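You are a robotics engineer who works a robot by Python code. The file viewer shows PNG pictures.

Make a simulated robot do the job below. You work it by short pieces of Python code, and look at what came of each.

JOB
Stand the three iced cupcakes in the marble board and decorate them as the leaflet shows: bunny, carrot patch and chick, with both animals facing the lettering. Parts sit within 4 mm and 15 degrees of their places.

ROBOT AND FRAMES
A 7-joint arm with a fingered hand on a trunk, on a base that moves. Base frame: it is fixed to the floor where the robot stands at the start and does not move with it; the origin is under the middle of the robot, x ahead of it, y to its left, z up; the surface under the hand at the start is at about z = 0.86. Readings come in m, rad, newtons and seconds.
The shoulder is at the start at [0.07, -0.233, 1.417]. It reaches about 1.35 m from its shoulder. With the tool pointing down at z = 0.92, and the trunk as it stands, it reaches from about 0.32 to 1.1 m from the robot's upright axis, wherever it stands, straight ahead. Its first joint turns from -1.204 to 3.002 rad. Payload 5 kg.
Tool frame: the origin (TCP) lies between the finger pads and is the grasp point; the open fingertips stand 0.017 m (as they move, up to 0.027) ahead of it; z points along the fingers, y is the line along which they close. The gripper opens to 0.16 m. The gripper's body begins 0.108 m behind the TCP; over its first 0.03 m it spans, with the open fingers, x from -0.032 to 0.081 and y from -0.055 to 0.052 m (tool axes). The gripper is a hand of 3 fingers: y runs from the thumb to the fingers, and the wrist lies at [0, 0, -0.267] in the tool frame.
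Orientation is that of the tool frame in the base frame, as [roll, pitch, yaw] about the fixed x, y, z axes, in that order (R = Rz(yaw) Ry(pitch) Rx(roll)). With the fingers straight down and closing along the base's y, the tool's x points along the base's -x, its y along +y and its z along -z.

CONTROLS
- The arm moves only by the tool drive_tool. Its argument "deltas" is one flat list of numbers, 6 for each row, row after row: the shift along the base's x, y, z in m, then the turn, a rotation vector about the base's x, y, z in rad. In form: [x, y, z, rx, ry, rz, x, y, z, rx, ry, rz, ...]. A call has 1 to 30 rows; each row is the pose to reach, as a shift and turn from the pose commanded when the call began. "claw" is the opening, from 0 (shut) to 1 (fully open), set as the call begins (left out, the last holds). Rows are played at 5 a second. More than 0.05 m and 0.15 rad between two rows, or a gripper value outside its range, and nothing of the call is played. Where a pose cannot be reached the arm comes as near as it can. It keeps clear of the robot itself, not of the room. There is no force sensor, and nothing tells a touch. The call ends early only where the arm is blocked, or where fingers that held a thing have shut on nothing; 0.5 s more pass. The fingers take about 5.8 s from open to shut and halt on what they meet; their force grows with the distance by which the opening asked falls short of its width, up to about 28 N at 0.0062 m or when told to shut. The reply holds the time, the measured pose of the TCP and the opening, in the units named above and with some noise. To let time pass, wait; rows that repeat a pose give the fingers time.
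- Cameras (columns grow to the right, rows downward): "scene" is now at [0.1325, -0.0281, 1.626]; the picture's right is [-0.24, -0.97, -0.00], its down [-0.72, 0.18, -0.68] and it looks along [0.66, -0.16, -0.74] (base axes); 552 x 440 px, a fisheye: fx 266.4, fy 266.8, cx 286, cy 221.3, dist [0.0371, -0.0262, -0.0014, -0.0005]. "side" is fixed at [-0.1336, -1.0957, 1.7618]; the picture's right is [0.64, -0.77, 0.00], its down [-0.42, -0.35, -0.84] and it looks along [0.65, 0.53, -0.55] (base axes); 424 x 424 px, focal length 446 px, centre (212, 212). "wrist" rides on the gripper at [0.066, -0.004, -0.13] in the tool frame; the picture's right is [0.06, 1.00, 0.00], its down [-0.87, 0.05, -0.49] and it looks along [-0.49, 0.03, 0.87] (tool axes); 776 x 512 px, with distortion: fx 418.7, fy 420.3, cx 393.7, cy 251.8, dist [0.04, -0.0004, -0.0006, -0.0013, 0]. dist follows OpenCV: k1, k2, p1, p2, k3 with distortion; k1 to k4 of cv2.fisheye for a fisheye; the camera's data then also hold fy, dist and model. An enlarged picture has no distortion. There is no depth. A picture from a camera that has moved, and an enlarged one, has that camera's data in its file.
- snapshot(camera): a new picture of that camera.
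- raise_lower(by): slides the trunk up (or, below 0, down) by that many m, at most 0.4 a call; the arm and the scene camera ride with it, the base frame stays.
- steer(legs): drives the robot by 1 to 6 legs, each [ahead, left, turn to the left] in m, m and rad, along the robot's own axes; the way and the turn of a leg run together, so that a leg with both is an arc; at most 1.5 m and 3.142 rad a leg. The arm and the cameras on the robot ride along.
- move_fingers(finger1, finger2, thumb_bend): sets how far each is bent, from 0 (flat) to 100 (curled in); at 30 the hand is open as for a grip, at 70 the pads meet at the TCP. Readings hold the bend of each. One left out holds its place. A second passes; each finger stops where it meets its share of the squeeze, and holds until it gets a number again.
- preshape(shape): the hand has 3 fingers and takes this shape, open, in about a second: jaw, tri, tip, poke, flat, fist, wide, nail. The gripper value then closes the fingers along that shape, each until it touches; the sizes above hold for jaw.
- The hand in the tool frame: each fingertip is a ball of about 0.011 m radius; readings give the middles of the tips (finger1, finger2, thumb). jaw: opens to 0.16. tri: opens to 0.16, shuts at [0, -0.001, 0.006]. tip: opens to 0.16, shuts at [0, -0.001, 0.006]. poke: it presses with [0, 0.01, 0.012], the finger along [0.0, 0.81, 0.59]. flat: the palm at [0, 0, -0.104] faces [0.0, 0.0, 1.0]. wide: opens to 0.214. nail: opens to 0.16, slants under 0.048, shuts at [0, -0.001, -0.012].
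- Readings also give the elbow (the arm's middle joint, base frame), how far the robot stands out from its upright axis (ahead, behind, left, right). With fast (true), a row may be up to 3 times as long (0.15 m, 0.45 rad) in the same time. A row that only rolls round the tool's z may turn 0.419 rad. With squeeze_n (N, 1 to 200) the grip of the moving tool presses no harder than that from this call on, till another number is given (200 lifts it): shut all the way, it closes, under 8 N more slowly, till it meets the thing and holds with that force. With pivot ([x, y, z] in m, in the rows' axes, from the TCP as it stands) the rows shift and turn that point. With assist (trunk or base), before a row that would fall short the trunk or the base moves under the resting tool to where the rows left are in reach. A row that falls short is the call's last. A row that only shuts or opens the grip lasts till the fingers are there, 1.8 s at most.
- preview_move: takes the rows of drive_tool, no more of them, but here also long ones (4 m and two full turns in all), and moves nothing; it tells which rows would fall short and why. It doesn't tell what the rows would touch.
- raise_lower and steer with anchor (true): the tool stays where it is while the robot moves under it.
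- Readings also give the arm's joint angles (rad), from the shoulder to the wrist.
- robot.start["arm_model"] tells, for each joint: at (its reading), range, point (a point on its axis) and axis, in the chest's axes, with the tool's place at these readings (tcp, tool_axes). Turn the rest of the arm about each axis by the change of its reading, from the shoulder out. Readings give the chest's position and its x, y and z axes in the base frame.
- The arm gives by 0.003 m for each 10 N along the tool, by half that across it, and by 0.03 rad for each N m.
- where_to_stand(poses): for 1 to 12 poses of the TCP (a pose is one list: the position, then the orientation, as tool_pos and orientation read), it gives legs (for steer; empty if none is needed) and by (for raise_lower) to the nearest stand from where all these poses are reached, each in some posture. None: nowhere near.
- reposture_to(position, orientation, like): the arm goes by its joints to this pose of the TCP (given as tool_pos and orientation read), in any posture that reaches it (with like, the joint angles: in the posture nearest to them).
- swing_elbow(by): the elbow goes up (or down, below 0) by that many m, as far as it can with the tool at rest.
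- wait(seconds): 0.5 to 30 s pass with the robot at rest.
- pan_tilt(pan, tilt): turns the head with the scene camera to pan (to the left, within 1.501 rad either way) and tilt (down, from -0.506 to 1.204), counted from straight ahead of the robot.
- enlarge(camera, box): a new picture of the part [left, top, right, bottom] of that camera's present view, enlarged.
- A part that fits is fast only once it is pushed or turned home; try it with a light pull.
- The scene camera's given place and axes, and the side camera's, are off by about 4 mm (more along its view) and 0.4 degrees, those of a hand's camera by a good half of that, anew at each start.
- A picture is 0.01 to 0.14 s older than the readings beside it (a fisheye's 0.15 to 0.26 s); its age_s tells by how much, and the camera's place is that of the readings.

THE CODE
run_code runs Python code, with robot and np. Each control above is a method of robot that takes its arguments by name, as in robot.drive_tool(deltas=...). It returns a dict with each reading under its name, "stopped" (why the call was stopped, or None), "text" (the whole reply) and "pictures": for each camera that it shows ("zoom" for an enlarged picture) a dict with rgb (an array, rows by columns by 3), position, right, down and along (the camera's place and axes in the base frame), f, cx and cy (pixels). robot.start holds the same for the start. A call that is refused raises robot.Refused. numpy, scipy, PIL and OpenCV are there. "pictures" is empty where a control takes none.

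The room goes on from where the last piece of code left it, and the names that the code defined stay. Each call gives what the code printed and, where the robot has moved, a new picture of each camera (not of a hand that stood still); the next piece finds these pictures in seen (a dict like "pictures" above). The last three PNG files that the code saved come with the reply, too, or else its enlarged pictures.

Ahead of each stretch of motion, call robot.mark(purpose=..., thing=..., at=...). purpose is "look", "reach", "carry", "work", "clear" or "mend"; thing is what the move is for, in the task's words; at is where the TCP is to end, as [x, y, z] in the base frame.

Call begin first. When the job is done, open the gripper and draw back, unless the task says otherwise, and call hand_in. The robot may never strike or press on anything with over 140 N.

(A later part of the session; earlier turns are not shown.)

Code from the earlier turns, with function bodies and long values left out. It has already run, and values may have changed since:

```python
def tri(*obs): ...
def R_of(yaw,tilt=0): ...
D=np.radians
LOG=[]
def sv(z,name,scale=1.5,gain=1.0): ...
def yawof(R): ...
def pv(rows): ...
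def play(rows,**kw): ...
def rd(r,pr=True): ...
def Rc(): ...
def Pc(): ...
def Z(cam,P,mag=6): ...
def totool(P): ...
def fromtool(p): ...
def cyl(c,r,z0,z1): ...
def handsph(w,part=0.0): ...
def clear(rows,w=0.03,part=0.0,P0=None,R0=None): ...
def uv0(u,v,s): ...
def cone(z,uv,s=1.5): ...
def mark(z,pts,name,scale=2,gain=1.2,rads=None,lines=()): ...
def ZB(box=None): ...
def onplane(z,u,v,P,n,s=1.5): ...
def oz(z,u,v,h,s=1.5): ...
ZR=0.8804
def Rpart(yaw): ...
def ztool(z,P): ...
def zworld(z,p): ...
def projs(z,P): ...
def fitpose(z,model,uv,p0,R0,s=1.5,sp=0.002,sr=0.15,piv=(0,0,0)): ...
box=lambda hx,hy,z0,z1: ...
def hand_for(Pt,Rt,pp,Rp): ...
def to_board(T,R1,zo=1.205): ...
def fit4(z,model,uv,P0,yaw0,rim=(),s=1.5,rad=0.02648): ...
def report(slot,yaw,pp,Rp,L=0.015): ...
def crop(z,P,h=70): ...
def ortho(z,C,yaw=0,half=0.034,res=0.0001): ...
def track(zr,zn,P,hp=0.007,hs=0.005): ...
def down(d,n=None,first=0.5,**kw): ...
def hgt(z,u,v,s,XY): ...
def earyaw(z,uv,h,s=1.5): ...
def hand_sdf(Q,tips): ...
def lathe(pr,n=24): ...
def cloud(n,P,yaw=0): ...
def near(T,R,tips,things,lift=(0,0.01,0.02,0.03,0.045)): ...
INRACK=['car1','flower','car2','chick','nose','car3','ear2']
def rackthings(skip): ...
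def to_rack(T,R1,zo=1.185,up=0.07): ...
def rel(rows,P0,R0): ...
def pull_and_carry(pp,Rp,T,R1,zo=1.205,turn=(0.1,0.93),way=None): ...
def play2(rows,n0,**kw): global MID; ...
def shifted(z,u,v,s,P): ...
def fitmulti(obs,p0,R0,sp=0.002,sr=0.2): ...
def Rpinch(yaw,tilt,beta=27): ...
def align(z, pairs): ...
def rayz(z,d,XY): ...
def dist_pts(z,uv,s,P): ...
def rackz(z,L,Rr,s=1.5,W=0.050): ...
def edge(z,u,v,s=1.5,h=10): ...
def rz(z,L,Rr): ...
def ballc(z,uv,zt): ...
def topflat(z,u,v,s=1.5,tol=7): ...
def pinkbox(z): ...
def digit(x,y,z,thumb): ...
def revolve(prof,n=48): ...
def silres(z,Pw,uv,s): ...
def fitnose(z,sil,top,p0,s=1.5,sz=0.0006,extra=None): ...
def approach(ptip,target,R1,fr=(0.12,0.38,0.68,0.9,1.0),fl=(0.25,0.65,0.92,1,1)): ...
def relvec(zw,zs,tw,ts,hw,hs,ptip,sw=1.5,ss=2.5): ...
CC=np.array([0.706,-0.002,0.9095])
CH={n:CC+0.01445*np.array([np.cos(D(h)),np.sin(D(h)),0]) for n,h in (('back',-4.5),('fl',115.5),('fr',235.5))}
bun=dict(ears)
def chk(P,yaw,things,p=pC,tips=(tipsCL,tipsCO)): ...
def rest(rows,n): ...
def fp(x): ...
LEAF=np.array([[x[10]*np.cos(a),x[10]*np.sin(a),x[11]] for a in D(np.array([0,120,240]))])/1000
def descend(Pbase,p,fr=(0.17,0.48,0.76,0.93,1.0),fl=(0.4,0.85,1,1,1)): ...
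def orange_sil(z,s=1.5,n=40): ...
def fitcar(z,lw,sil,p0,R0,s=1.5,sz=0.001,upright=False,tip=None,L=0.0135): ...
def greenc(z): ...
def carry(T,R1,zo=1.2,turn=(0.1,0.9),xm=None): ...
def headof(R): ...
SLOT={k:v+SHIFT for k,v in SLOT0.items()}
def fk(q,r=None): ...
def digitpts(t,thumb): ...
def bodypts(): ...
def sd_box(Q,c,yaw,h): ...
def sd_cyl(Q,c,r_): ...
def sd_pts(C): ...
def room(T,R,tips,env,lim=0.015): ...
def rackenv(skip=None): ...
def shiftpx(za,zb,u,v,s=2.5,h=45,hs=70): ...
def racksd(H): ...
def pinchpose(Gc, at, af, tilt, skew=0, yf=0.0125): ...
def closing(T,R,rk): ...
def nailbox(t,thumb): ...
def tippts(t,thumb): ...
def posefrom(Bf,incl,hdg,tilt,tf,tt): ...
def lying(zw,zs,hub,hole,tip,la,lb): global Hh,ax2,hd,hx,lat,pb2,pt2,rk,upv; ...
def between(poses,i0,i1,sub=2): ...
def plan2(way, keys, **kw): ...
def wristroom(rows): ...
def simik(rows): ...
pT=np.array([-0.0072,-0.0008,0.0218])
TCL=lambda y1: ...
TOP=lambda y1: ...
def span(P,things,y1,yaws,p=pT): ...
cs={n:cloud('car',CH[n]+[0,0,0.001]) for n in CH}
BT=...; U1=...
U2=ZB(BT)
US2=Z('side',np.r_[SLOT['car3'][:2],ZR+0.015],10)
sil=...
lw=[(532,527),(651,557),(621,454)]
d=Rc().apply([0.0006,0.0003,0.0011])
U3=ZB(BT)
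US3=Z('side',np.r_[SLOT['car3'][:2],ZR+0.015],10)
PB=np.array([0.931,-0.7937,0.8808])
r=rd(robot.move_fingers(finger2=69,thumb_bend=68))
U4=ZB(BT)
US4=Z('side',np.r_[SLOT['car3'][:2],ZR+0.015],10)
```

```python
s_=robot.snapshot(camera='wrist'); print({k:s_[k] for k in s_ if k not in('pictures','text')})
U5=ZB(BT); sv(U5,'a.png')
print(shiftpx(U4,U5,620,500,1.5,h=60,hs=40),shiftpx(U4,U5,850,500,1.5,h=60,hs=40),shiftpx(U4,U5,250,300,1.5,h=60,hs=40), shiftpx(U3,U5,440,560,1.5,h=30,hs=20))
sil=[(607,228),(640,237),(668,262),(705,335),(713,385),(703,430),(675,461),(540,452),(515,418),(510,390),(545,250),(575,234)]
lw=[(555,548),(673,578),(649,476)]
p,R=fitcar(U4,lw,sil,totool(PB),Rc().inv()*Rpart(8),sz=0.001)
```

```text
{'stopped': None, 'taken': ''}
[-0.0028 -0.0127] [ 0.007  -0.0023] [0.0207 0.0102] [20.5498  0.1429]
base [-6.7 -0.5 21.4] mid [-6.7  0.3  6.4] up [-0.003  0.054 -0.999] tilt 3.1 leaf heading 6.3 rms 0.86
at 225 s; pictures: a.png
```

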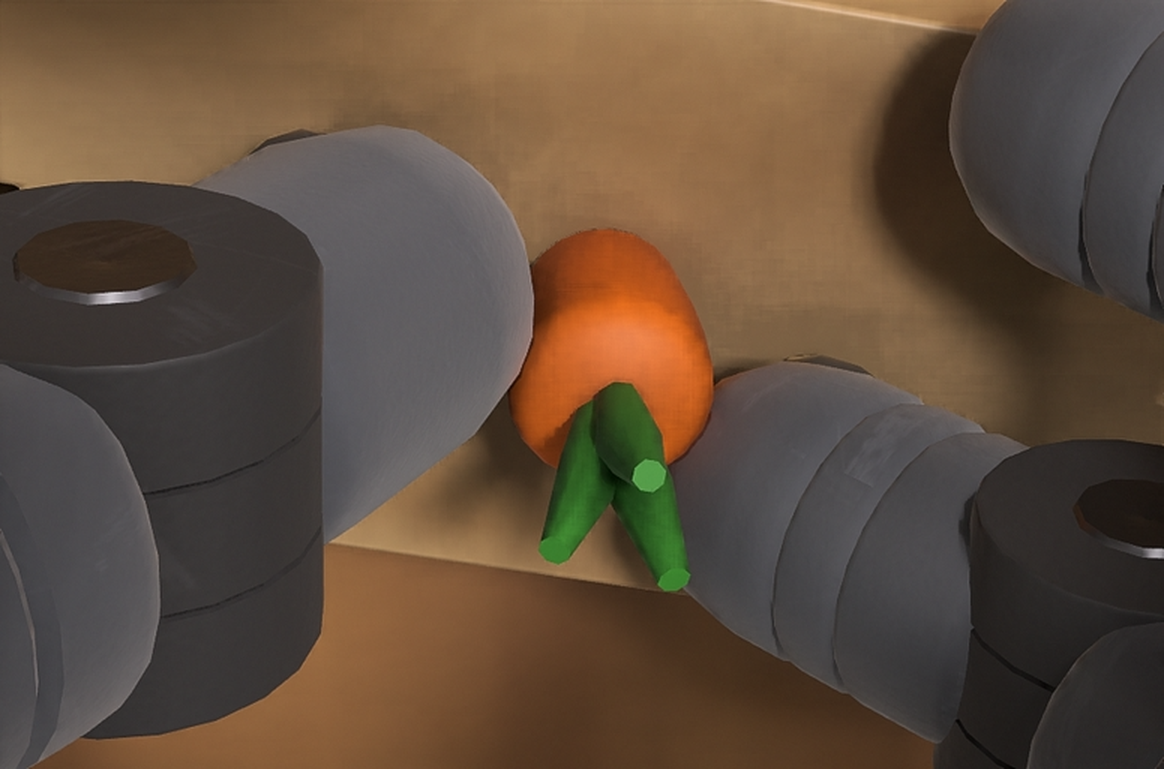

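```python
for l in LOG[-22:]:
    print(l['t'],l['fingertips'][1:],l['bend'],l['grip_width'],np.round(l['tool_pos'],4))
print('thumb',ballc(U4,[(410,130),(465,160),(510,215),(534,290),(527,350),(500,405)],0.0053))
print('f2',ballc(U4,[(780,362),(745,370),(718,385),(690,592),(735,632)],0.0065))
```

```text
188.3 [[-0.0155, 0.0164, 0.0067], [0.0004, -0.0124, 0.005]] [59.0, 67.0, 70.0] 0.0323 [ 0.7028 -0.7515  0.9041]
189.4 [[-0.0155, 0.0164, 0.0067], [0.0001, -0.0133, 0.0051]] [59.0, 67.0, 70.0] 0.0328 [ 0.6992 -0.7516  0.9102]
190.9 [[-0.0152, 0.0153, 0.0075], [0.0007, -0.0125, 0.0047]] [59.0, 67.0, 70.0] 0.0321 [ 0.6996 -0.7513  0.9102]
191.9 [[-0.0153, 0.0168, 0.0068], [0.0001, -0.0187, 0.0048]] [59.0, 67.0, 66.0] 0.0382 [ 0.6995 -0.7514  0.9101]
193.6 [[-0.0153, 0.0168, 0.0068], [0.0002, -0.0204, 0.0045]] [59.0, 67.0, 66.0] 0.0393 [ 0.6995 -0.7486  0.9048]
195.3 [[-0.0153, 0.0168, 0.0068], [0.0002, -0.0204, 0.0045]] [59.0, 67.0, 66.0] 0.0392 [ 0.7014 -0.7558  0.9005]
197.3 [[-0.0153, 0.0168, 0.0068], [0.0002, -0.0204, 0.0045]] [59.0, 67.0, 66.0] 0.0392 [ 0.6981 -0.7599  0.8992]
197.9 [[-0.0153, 0.0168, 0.0068], [0.0002, -0.0204, 0.0045]] [59.0, 67.0, 66.0] 0.0392 [ 0.6975 -0.758   0.8987]
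199.1 [[-0.0153, 0.0126, 0.0073], [0.0002, -0.0204, 0.0045]] [59.0, 69.0, 66.0] 0.0392 [ 0.6975 -0.7581  0.8988]
200.0 [[-0.0153, 0.0126, 0.0073], [0.0002, -0.0171, 0.0049]] [59.0, 69.0, 67.0] 0.0368 [ 0.6975 -0.7582  0.8986]
200.8 [[-0.0153, 0.0126, 0.0073], [0.0002, -0.0171, 0.0049]] [59.0, 69.0, 68.0] 0.0366 [ 0.6988 -0.76    0.9031]
202.8 [[-0.0153, 0.0126, 0.0073], [0.0002, -0.0171, 0.0049]] [59.0, 69.0, 68.0] 0.0366 [ 0.6988 -0.7599  0.903 ]
208.8 [[-0.0153, 0.0126, 0.0073], [0.0002, -0.0171, 0.0049]] [59.0, 69.0, 68.0] 0.0365 [ 0.7164 -0.0166  1.1256]
210.9 [[-0.0153, 0.0126, 0.0073], [0.0002, -0.0171, 0.0049]] [59.0, 69.0, 68.0] 0.0365 [ 0.6941 -0.0246  0.948 ]
212.2 [[-0.0153, 0.0126, 0.0073], [0.0002, -0.0171, 0.0049]] [59.0, 69.0, 68.0] 0.0365 [ 0.6975 -0.0211  0.9375]
213.1 [[-0.0153, 0.0126, 0.0073], [0.0002, -0.0171, 0.0049]] [59.0, 69.0, 68.0] 0.0365 [ 0.6976 -0.023   0.9354]
214.4 [[-0.0153, 0.0126, 0.0073], [0.0002, -0.0171, 0.0049]] [59.0, 69.0, 68.0] 0.0365 [ 0.696  -0.0232  0.9276]
215.6 [[-0.0154, 0.0167, 0.007], [-0.0005, -0.0223, 0.005]] [59.0, 66.0, 65.0] 0.0419 [ 0.696  -0.0233  0.9277]
222.4 [[-0.0151, 0.0209, 0.0055], [-0.0005, -0.0239, 0.0047]] [59.0, 65.0, 64.0] 0.0433 [ 0.9295 -0.8007  0.9249]
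223.5 [[-0.0151, 0.0209, 0.0055], [-0.0005, -0.0239, 0.0047]] [59.0, 65.0, 64.0] 0.0433 [ 0.9291 -0.7996  0.9026]
224.0 [[-0.0151, 0.0209, 0.0055], [-0.0005, -0.0239, 0.0047]] [59.0, 65.0, 64.0] 0.0433 [ 0.9289 -0.7998  0.901 ]
225.2 [[-0.0154, 0.0152, 0.0072], [0.0, -0.0158, 0.0053]] [59.0, 68.0, 68.0] 0.0354 [ 0.9286 -0.7998  0.9012]
thumb (array([  0.223 , -17.2029,   5.3   ]), np.float64(11.812498285728743))
f2 (array([-14.1655,  13.948 ,   6.5   ]), np.float64(10.050739906105608))
at 225 s; pictures: none, as the robot has not moved
```

```python
d=Rc().apply([0.0,-0.0012,0.0]); play([np.r_[d+[0,0,0.0003],0,0,0]])
U6=ZB(BT); sv(U6,'a.png'); US6=Z('side',np.r_[SLOT['car3'][:2],ZR+0.015],10); sv(US6,'b.png',2.5)
print(Pc(),totool(PB)); print(shiftpx(US4,US6,60,800,2.5,20,15))
```

```text
stopped None t 225.9 pos [ 0.9285 -0.8002  0.9016] ori [-3.14   0.004 -1.722] w 0.0365
   q [ 1.58   0.86  -2.197  1.325 -0.96   0.141 -1.121] elbow [ 0.5655 -0.8145  1.5012] base [0.25, -0.0921, -0.206] chest [0.2537, -0.102, 1.5195]
   tips [[0.015, 0.0318, 0.0056], [-0.015, 0.0137, 0.0067], [0.0001, -0.0175, 0.0053]] bend [59.0, 68.0, 68.0]
[ 0.9297 -0.8015  0.9018] [-0.0079 -0.0001  0.021 ]
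[-0.0038 -0.0302]
at 226 s; pictures: scene, wrist, side, a.png, b.png
```

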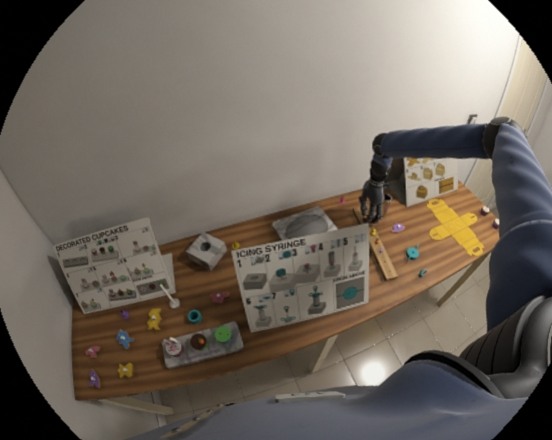

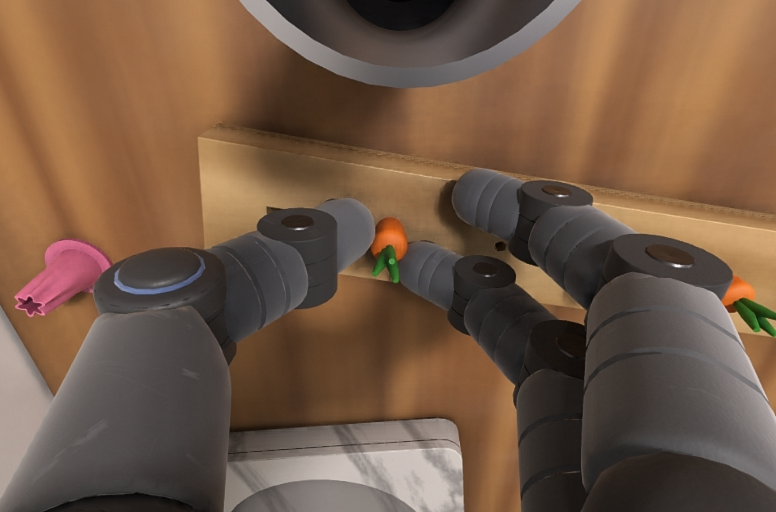

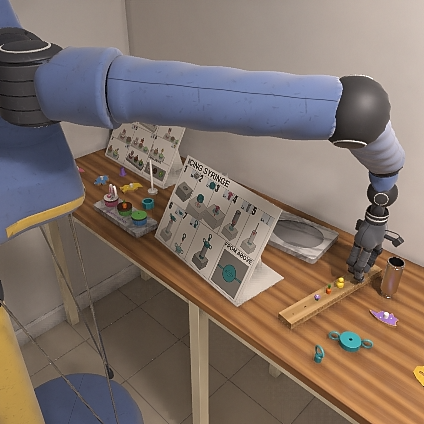

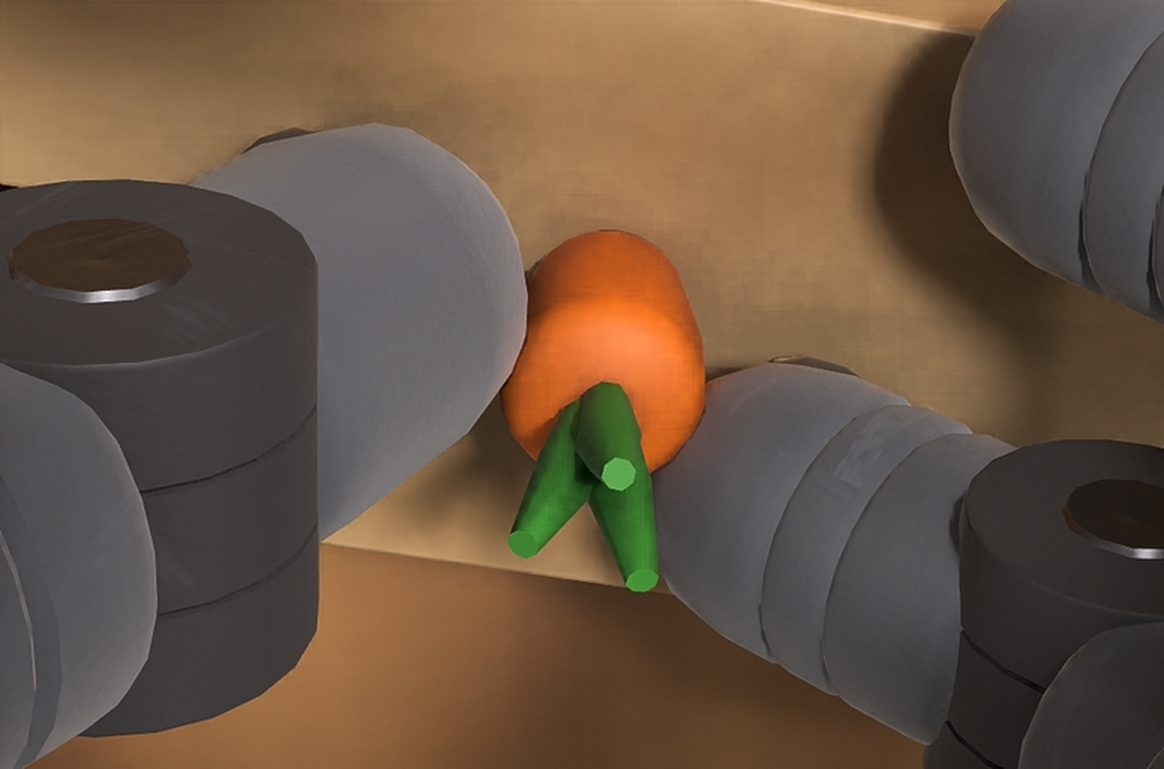

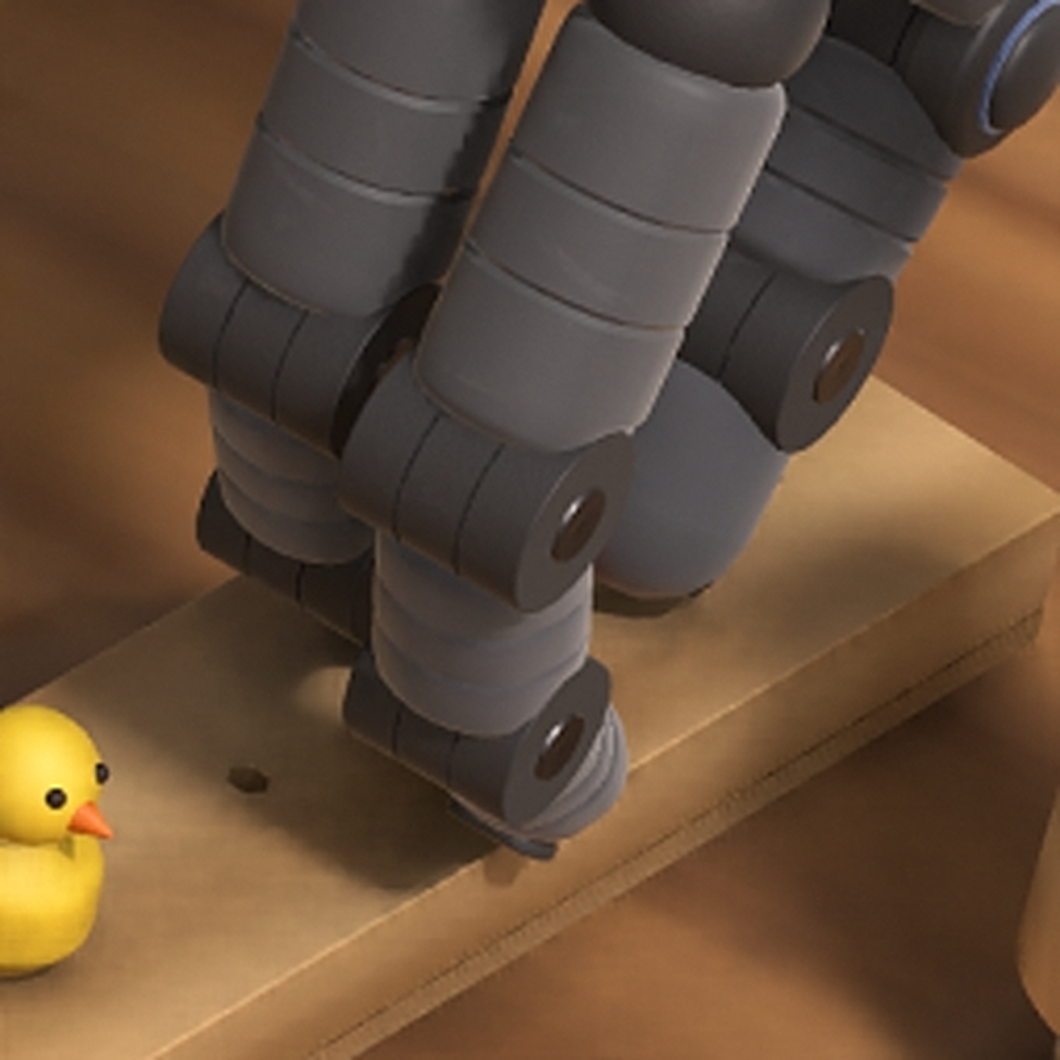

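```python
sil=[(603,230),(640,237),(668,262),(699,330),(706,385),(695,435),(662,467),(533,463),(508,425),(501,392),(540,255),(570,237)]
lw=[(522,543),(642,579),(618,474)]
p6,R6=fitcar(U6,lw,sil,np.array([-0.007,-0.0005,0.0215]),Rc().inv()*Rpart(8),sz=0.001)
robot.mark(purpose='carry',thing='carrot',at=list(map(float,np.array([0.6997,0.0105,0.9124])-R_of(D(98)).apply(pT))))
play([[0,0,0.002,0,0,0],[0,0,0.006,0,0,0]])
U7=ZB(BT); sv(U7,'a.png'); US7=Z('side',np.r_[SLOT['car3'][:2],ZR+0.015],10); sv(US7,'b.png',2.5)
print(Pc(),totool(PB)); print(shiftpx(US6,US7,60,800,2.5,20,15),shiftpx(US6,US7,250,778,2.5,15,15),shiftpx(U6,U7,590,500,1.5,h=50,hs=40))
```

```text
base [-6.2 -0.4 19.9] mid [-6.  -0.6  4.9] up [ 0.012 -0.013 -1.   ] tilt 1.0 leaf heading 5.6 rms 1.27
stopped None t 226.8 pos [ 0.9295 -0.8007  0.9065] ori [-3.14   0.004 -1.722] w 0.0356
   q [ 1.588  0.862 -2.196  1.332 -0.967  0.141 -1.119] elbow [ 0.5646 -0.8105  1.5058] base [0.25, -0.0921, -0.206] chest [0.2535, -0.1022, 1.5195]
   tips [[0.015, 0.0318, 0.0056], [-0.0156, 0.0141, 0.0055], [-0.0004, -0.016, 0.0038]] bend [59.0, 68.0, 67.0]
[ 0.9294 -0.8004  0.9071] [-0.0067 -0.0005  0.0263]
[-0.0324 -0.0353] [-0.2631 -0.5223] [3.1971 1.8796]
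at 227 s; pictures: scene, wrist, side, a.png, b.png
```

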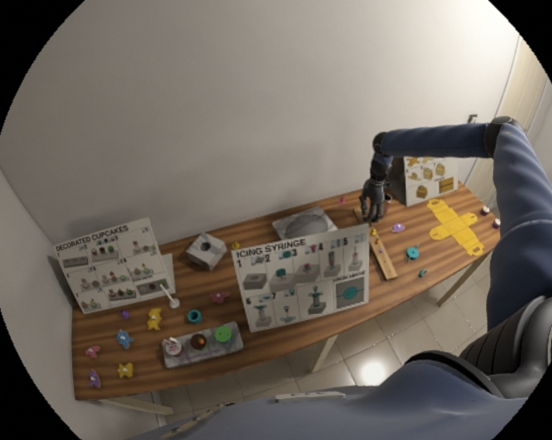

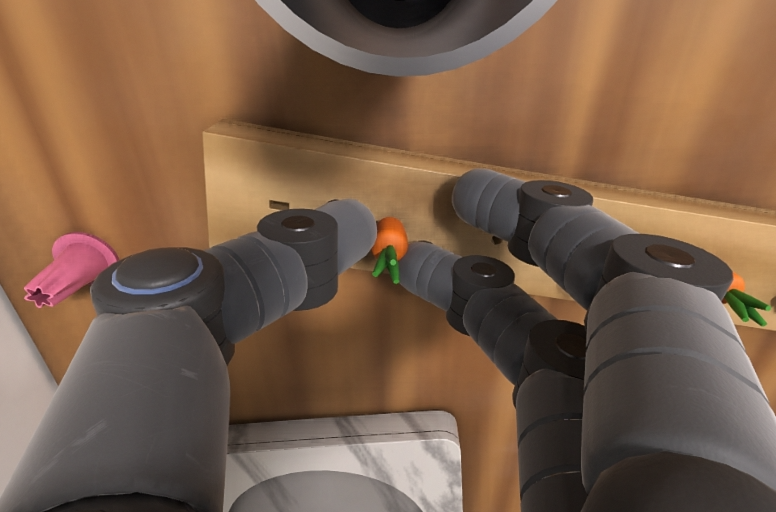

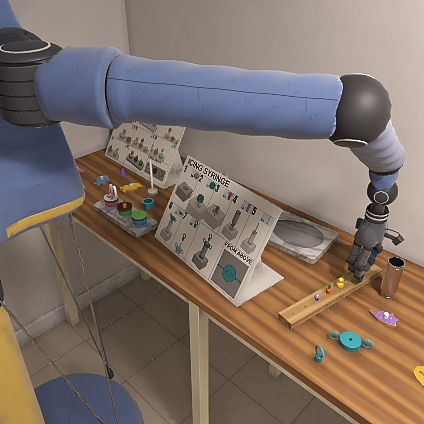

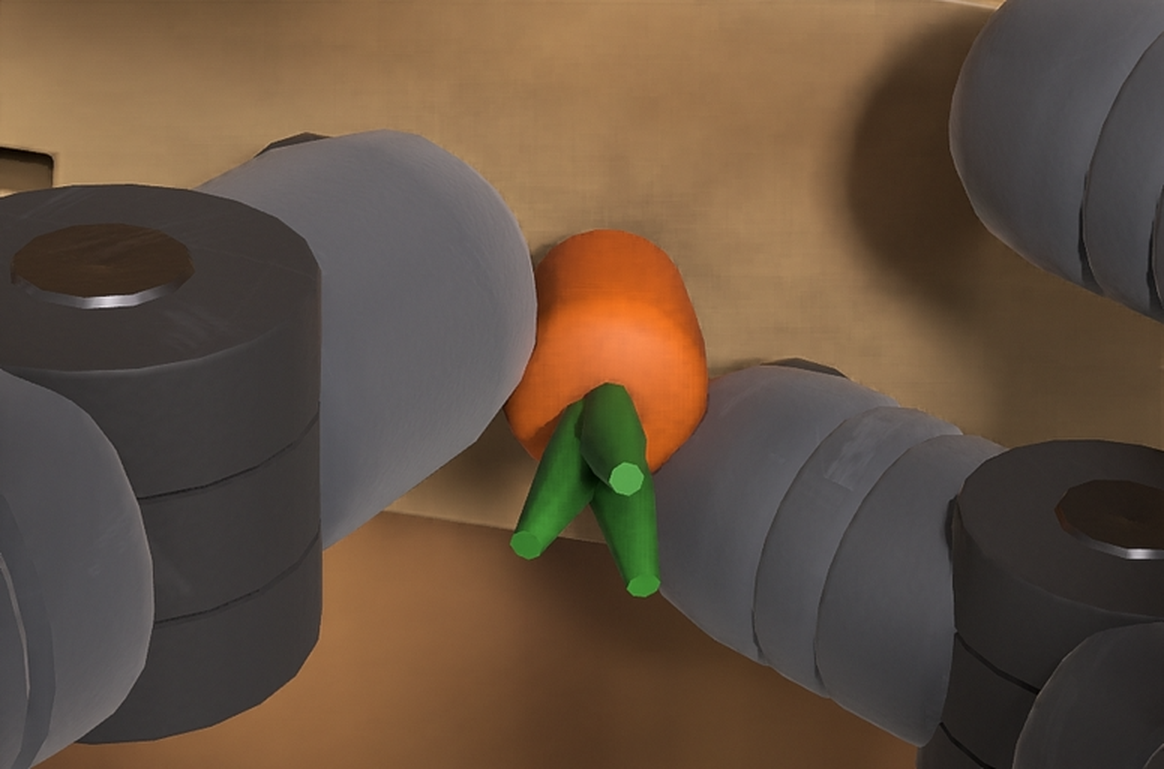

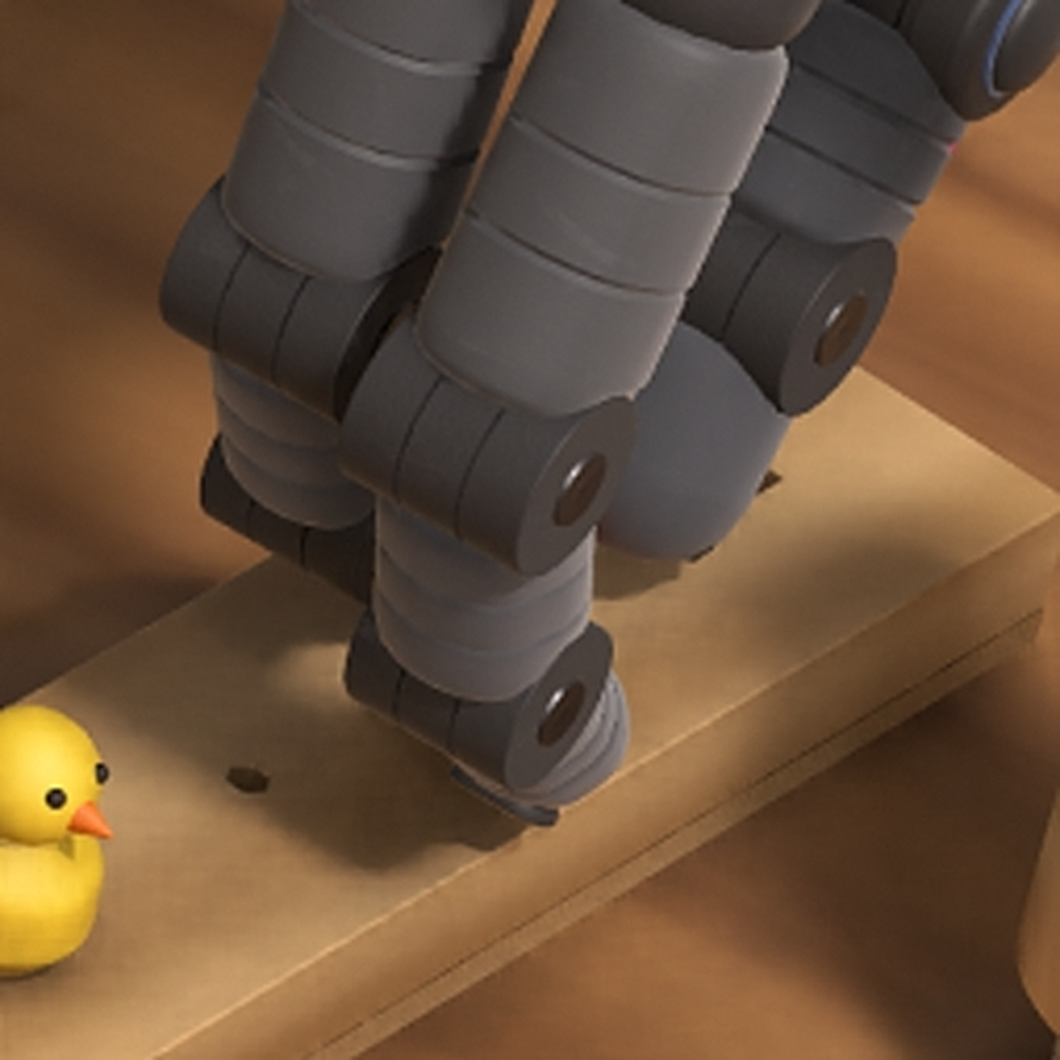

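```python
U8=ZB(BT); print('creep',shiftpx(U7,U8,590,500,1.5,h=50,hs=40))
sil=[(603,229),(640,237),(668,260),(700,330),(708,385),(697,435),(663,469),(533,463),(510,428),(545,252),(570,236)]
lw=[(526,544),(643,585),(626,478)]
p7,R7=fitcar(U7,lw,sil,np.array([-0.007,-0.0005,0.021]),Rc().inv()*Rpart(5),sz=0.0005)
print(type(cs),cs.keys() if isinstance(cs,dict) else len(cs), bun.keys(),CH)
HFL=np.array([0.6997,0.0105,0.9124])
th=dict(bun); th['fr']=cs['fr']
print(span(CH['fl'],th,0.031,range(85,116,5)))
print(span(CH['fl'],th,0.05,range(85,116,5)))
print(yawof(Rc()))
R1=R_of(D(100)); T=HFL+[0,0,0.030]-R1.apply(p7)
rows=carry(T,R1); print(len(rows)); print(np.round(rows+np.r_[Pc(),0,0,0],3)); t=pv(rows); print(t); print(clear(rows,0.03,0.04))
```

```text
creep [ 0.0072 -0.0089]
base [-6.1 -0.4 19.8] mid [-6.  -0.4  4.8] up [ 0.004 -0.004 -1.   ] tilt 0.3 leaf heading 2.6 rms 1.09
<class 'dict'> dict_keys(['back', 'fl', 'fr']) dict_keys(['earR', 'earL', 'nose']) {'back': array([ 0.7204, -0.0031,  0.9095]), 'fl': array([0.6998, 0.011 , 0.9095]), 'fr': array([ 0.6978, -0.0139,  0.9095])}
{85: 5.0, 90: 6.4, 95: 7.8, 100: 8.2, 105: 6.1, 110: 4.1, 115: 2.1}
{85: 5.0, 90: 6.4, 95: 7.8, 100: 9.1, 105: 10.4, 110: 11.7, 115: 11.7}
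81.27988404487581
30
[[ 0.929 -0.8    0.909  0.     0.     0.   ]
 [ 0.929 -0.8    0.915  0.     0.     0.   ]
 [ 0.929 -0.8    0.925  0.     0.     0.   ]
 [ 0.929 -0.8    0.948  0.     0.     0.   ]
 [ 0.929 -0.8    0.987  0.     0.     0.   ]
 [ 0.926 -0.799  1.035  0.     0.     0.   ]
 [ 0.915 -0.795  1.081 -0.     0.     0.007]
 [ 0.895 -0.788  1.124 -0.     0.     0.018]
 [ 0.875 -0.762  1.159 -0.     0.     0.031]
 [ 0.864 -0.719  1.175 -0.     0.     0.045]
 [ 0.859 -0.671  1.18  -0.001  0.     0.061]
 [ 0.855 -0.623  1.184 -0.001  0.001  0.079]
 [ 0.85  -0.575  1.188 -0.001  0.001  0.097]
 [ 0.846 -0.527  1.191 -0.001  0.001  0.117]
 [ 0.841 -0.479  1.195 -0.001  0.001  0.136]
 [ 0.835 -0.431  1.198 -0.002  0.001  0.157]
 [ 0.827 -0.384  1.2   -0.002  0.001  0.177]
 [ 0.817 -0.336  1.2   -0.002  0.001  0.197]
 [ 0.807 -0.289  1.2   -0.002  0.001  0.217]
 [ 0.796 -0.242  1.2   -0.002  0.002  0.236]
 [ 0.786 -0.195  1.2   -0.003  0.002  0.254]
 [ 0.775 -0.148  1.2   -0.003  0.002  0.271]
 [ 0.764 -0.101  1.196 -0.003  0.002  0.286]
 [ 0.749 -0.06   1.177 -0.003  0.002  0.301]
 [ 0.732 -0.031  1.142 -0.003  0.002  0.313]
 [ 0.717 -0.013  1.1   -0.003  0.002  0.323]
 [ 0.705 -0.     1.055 -0.003  0.002  0.327]
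 [ 0.7    0.004  1.01  -0.003  0.002  0.327]
 [ 0.7    0.004  0.978 -0.003  0.002  0.327]
 [ 0.7    0.004  0.962 -0.003  0.002  0.327]]
30 rows: every row is in reach
every row is in reach
fingertips at the last pose, as now bent (base frame): [[0.672, -0.016, 0.957], [0.685, 0.017, 0.957], [0.717, 0.007, 0.959]]
clearance {'syr': 0.031, 'cupl': 0.209, 'plunger': 0.125, 'barrel': 0.036}
0.03103729763180529
at 227 s; pictures: scene, wrist, side, 840_zoom.png
```

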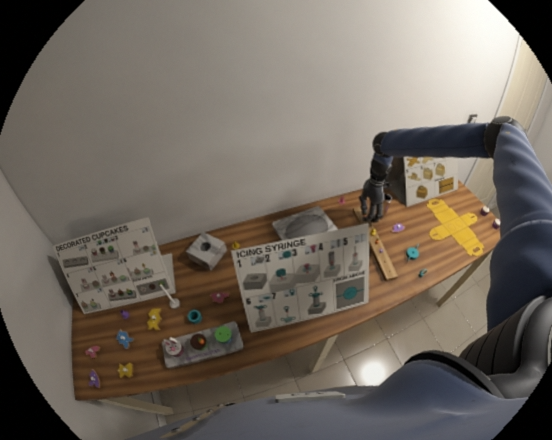

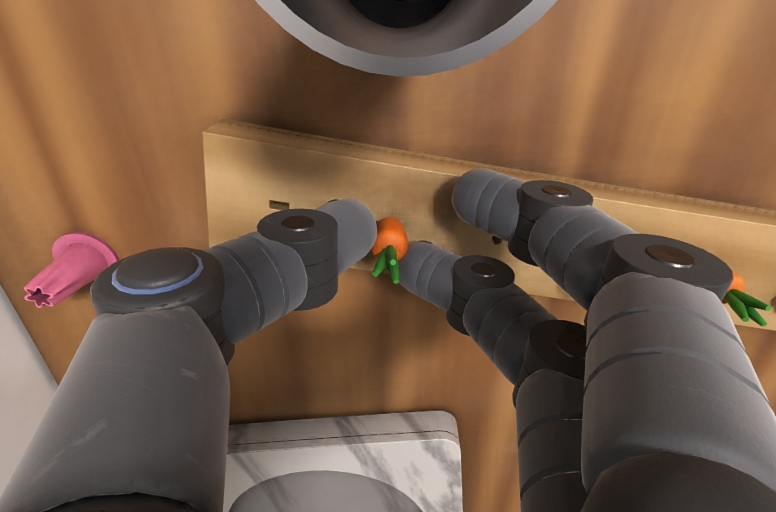

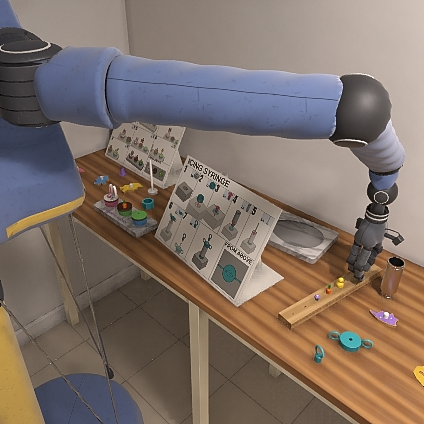

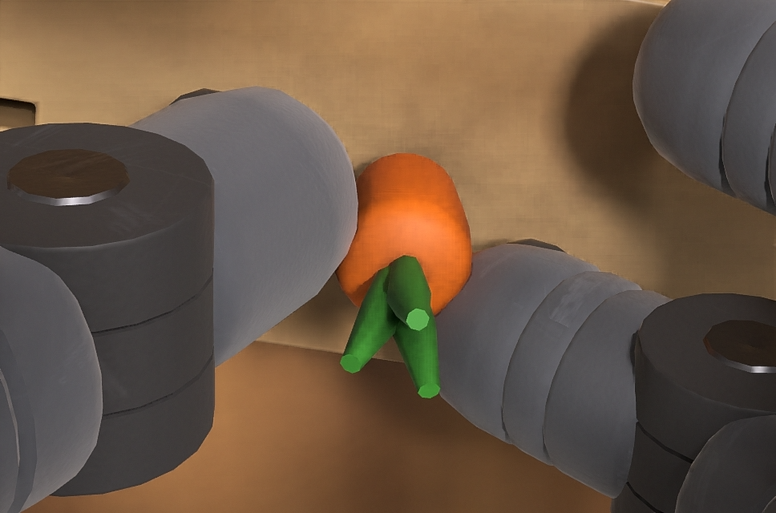

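```python
R1=R_of(D(101)); T=HFL+[0,0,0.030]-R1.apply(p7)
rows=carry(T,R1)
play(rows[:3])
U9=ZB(BT); US9=Z('side',np.r_[SLOT['car3'][:2],ZR+0.015],10)
a=shiftpx(US7,US9,60,800,2.5,20,15); b=shiftpx(U7,U9,590,500,1.5,h=50,hs=40); print(a,b)
if np.linalg.norm(a)<2 and np.linalg.norm(b)<20:
    play(rest(rows,3)); INRACK.remove('car3')
    V1=ZB(BT); sv(V1,'a.png'); VS1=Z('side',CC+[0,0,0.015],14); sv(VS1,'b.png',2.5); VC1=Z('scene',CC+[0,0,0.02],12); sv(VC1,'c.png',2)
else:
    sv(U9,'a.png'); sv(US9,'b.png',2.5)
```

```text
stopped None t 227.9 pos [ 0.9298 -0.8008  0.925 ] ori [-3.138  0.004 -1.722] w 0.0355
   q [ 1.613  0.874 -2.19   1.347 -0.991  0.143 -1.119] elbow [ 0.5589 -0.8182  1.5132] base [0.25, -0.0921, -0.206] chest [0.2534, -0.1021, 1.5195]
   tips [[0.015, 0.0318, 0.0056], [-0.0156, 0.0141, 0.0055], [-0.0004, -0.016, 0.0038]] bend [59.0, 68.0, 68.0]
[1.154  0.4793] [ 3.5924 -4.2235]
stopped None t 234.4 pos [0.7022 0.0033 0.9603] ori [-3.14  -0.001 -1.38 ] w 0.0351
   q [ 1.592 -0.127 -2.061  2.026 -1.117 -0.192  0.131] elbow [ 0.83   -0.3462  1.5157] base [0.25, -0.0921, -0.206] chest [0.2565, -0.0939, 1.5189]
   tips [[0.015, 0.0318, 0.0056], [-0.0156, 0.0141, 0.0055], [-0.0004, -0.016, 0.0038]] bend [59.0, 68.0, 68.0]
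at 234 s; pictures: scene, wrist, side, a.png, b.png, c.png
```

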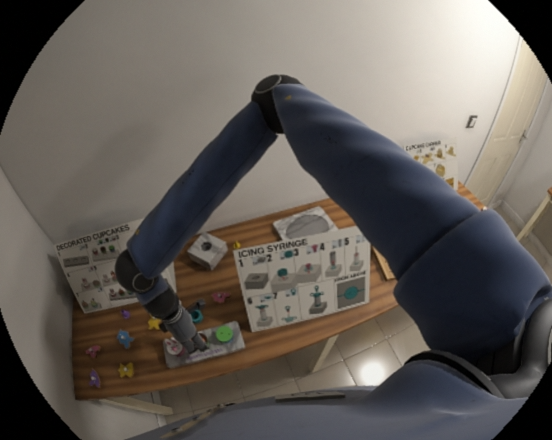

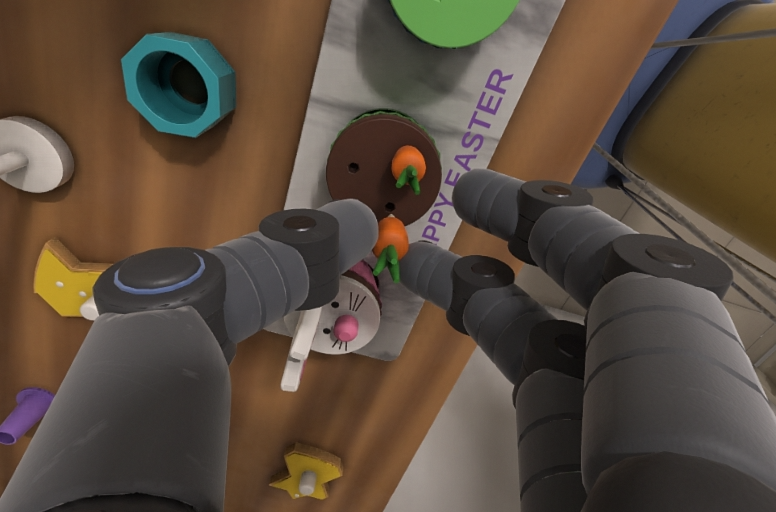

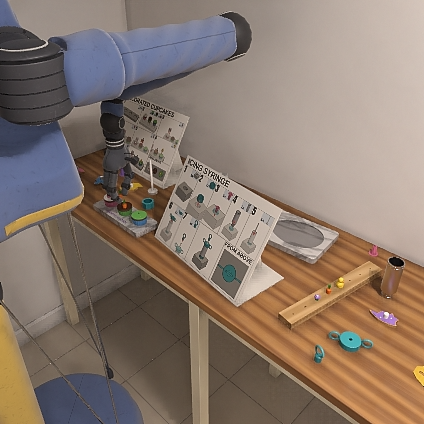

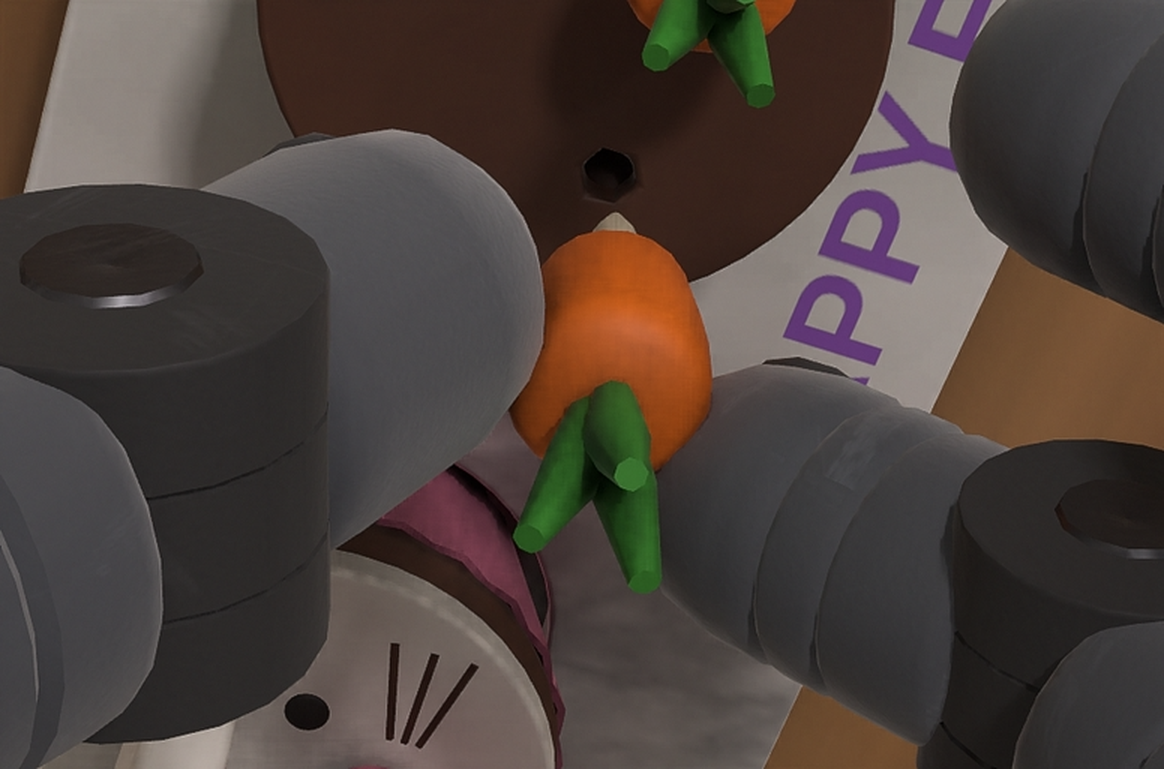

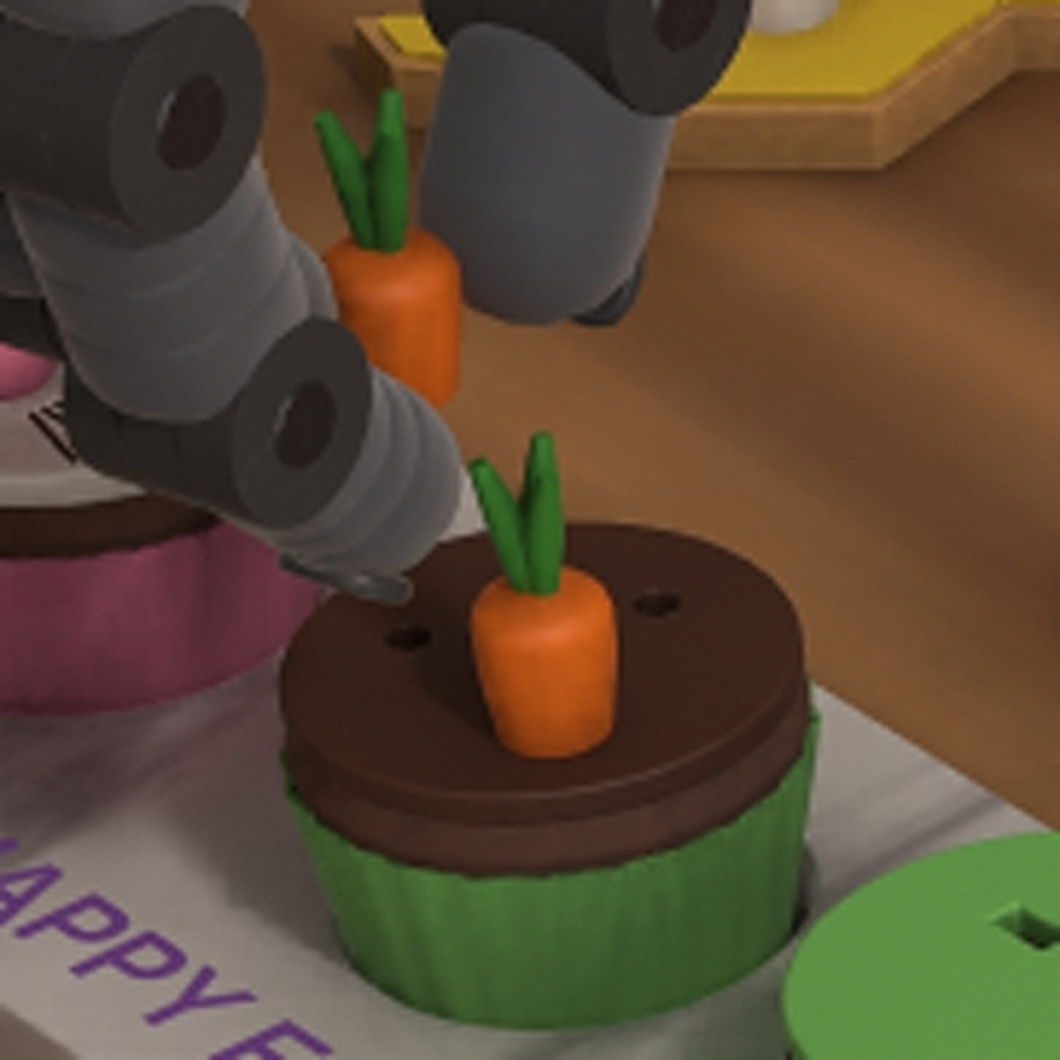

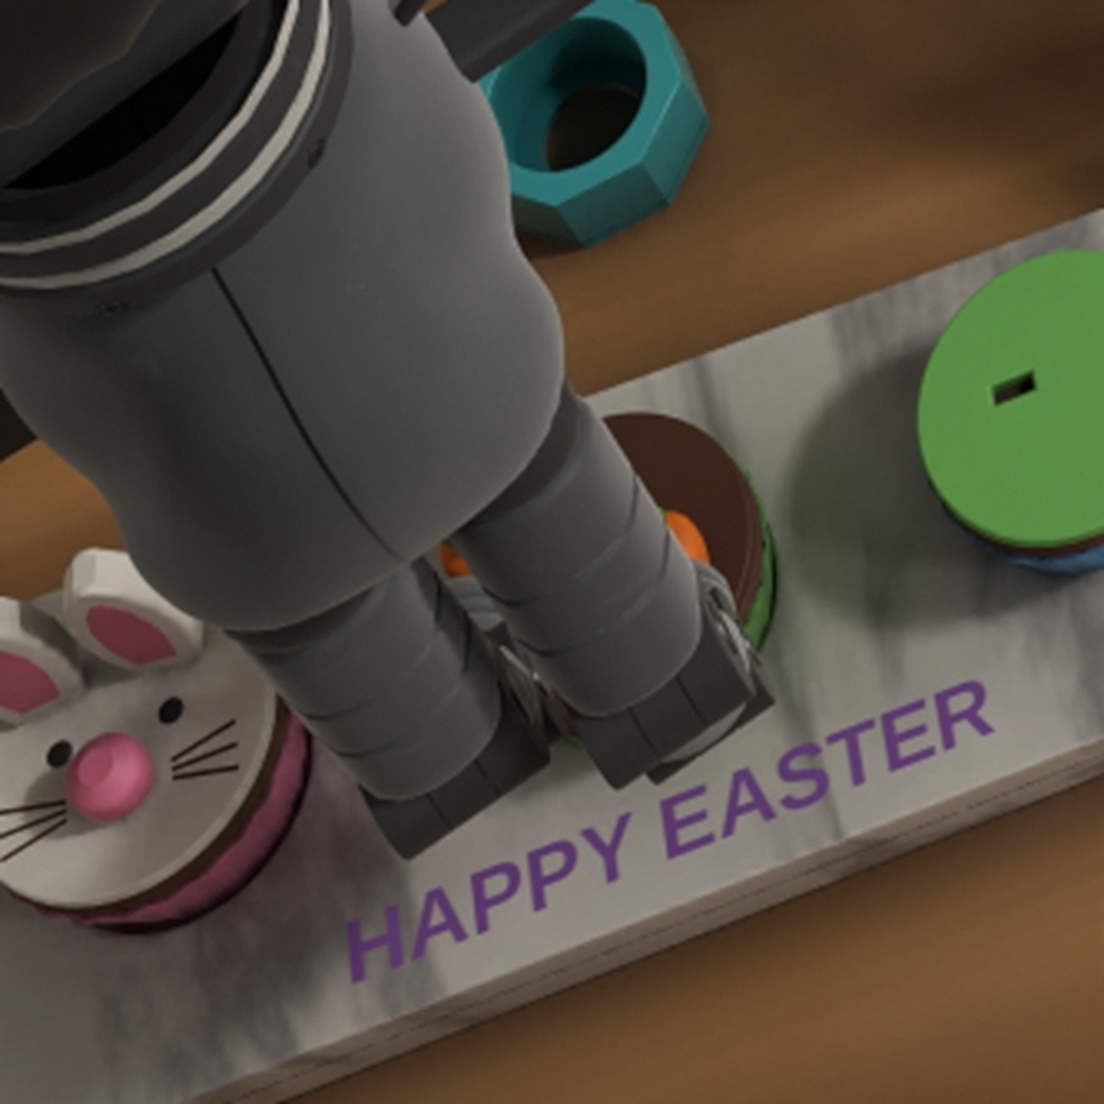

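```python
sil=[(605,229),(645,236),(675,258),(703,325),(712,385),(700,432),(667,467),(538,460),(514,425),(548,255),(575,236)]
lw=[(530,536),(645,580),(630,474)]
p8,R8=fitcar(V1,lw,sil,np.array([-0.0063,-0.0004,0.0203]),Rc().inv()*Rpart(22),sz=0.0005,tip=(616,215),L=0.015)
for i,ts in ((1,(325,118)),(0,(389,94))):
    pl=p8+R8.apply(LEAF[i])
    d=relvec(V1,VS1,lw[i],ts,(609,175),(408,637),pl)
    tipd=d+Rc().apply(pl-(p8+R8.apply([0,0,-0.015])))
    print('hole - pin tip',tipd*1000)
print('plane',oz(V1,609,175,0.9124)-fromtool(p8+R8.apply([0,0,-0.015])), oz(V1,609,175,0.9124),Pc())
print((Rc()*R8).apply([0,0,1]))
```

```text
base [-6.1  0.1 20.2] mid [-6.  -0.1  5.2] up [ 0.009 -0.013 -1.   ] tilt 0.9 leaf heading 20.9 rms 0.9
align [[0.5464 0.0283 0.6161]]
hole-tip mm [  2.5423   0.6207 -62.6551] miss 0.017457541807907186 0.08687078895155291 hole [0.6996 0.0112 0.9104]
hole - pin tip [ -0.1312   3.0803 -15.5888]
align [[ 0.722  -0.1243  0.5934]]
hole-tip mm [ -4.9593   1.715  -62.4338] miss 0.023790579826813003 0.1977677855899374 hole [0.6996 0.011  0.9105]
hole - pin tip [ -0.0947   2.9644 -15.4954]
plane [-0.      0.0023 -0.0135] [0.6997 0.0104 0.9124] [0.7012 0.002  0.9612]
[ 0.0159 -0.0068  0.9999]
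at 234 s; pictures: none, as the robot has not moved
```

```python
ptip=p8+R8.apply([0,0,-0.015])
descend(fromtool(ptip)+[-0.0001,0.0027,-0.012],ptip,fr=(0.25,0.65,0.92,1),fl=(0.55,0.95,1,1))
V2=ZB(BT); sv(V2,'a.png',gain=1.4); VS2=Z('side',CC+[0,0,0.015],14); sv(VS2,'b.png',2.5,gain=1.3); print(Pc())
```

```text
descend [ -0.1   2.7 -12. ]
stopped None t 235.6 pos [0.701  0.0068 0.9513] ori [ 3.141 -0.001 -1.38 ] w 0.0351
   q [ 1.576 -0.134 -2.072  2.009 -1.112 -0.202  0.122] elbow [ 0.8322 -0.3462  1.5027] base [0.25, -0.0921, -0.206] chest [0.2565, -0.0939, 1.5189]
   tips [[0.015, 0.0318, 0.0056], [-0.0156, 0.0141, 0.0055], [-0.0004, -0.016, 0.0038]] bend [59.0, 68.0, 68.0]
[0.7007 0.0064 0.9509]
at 236 s; pictures: scene, wrist, side, a.png, b.png
```

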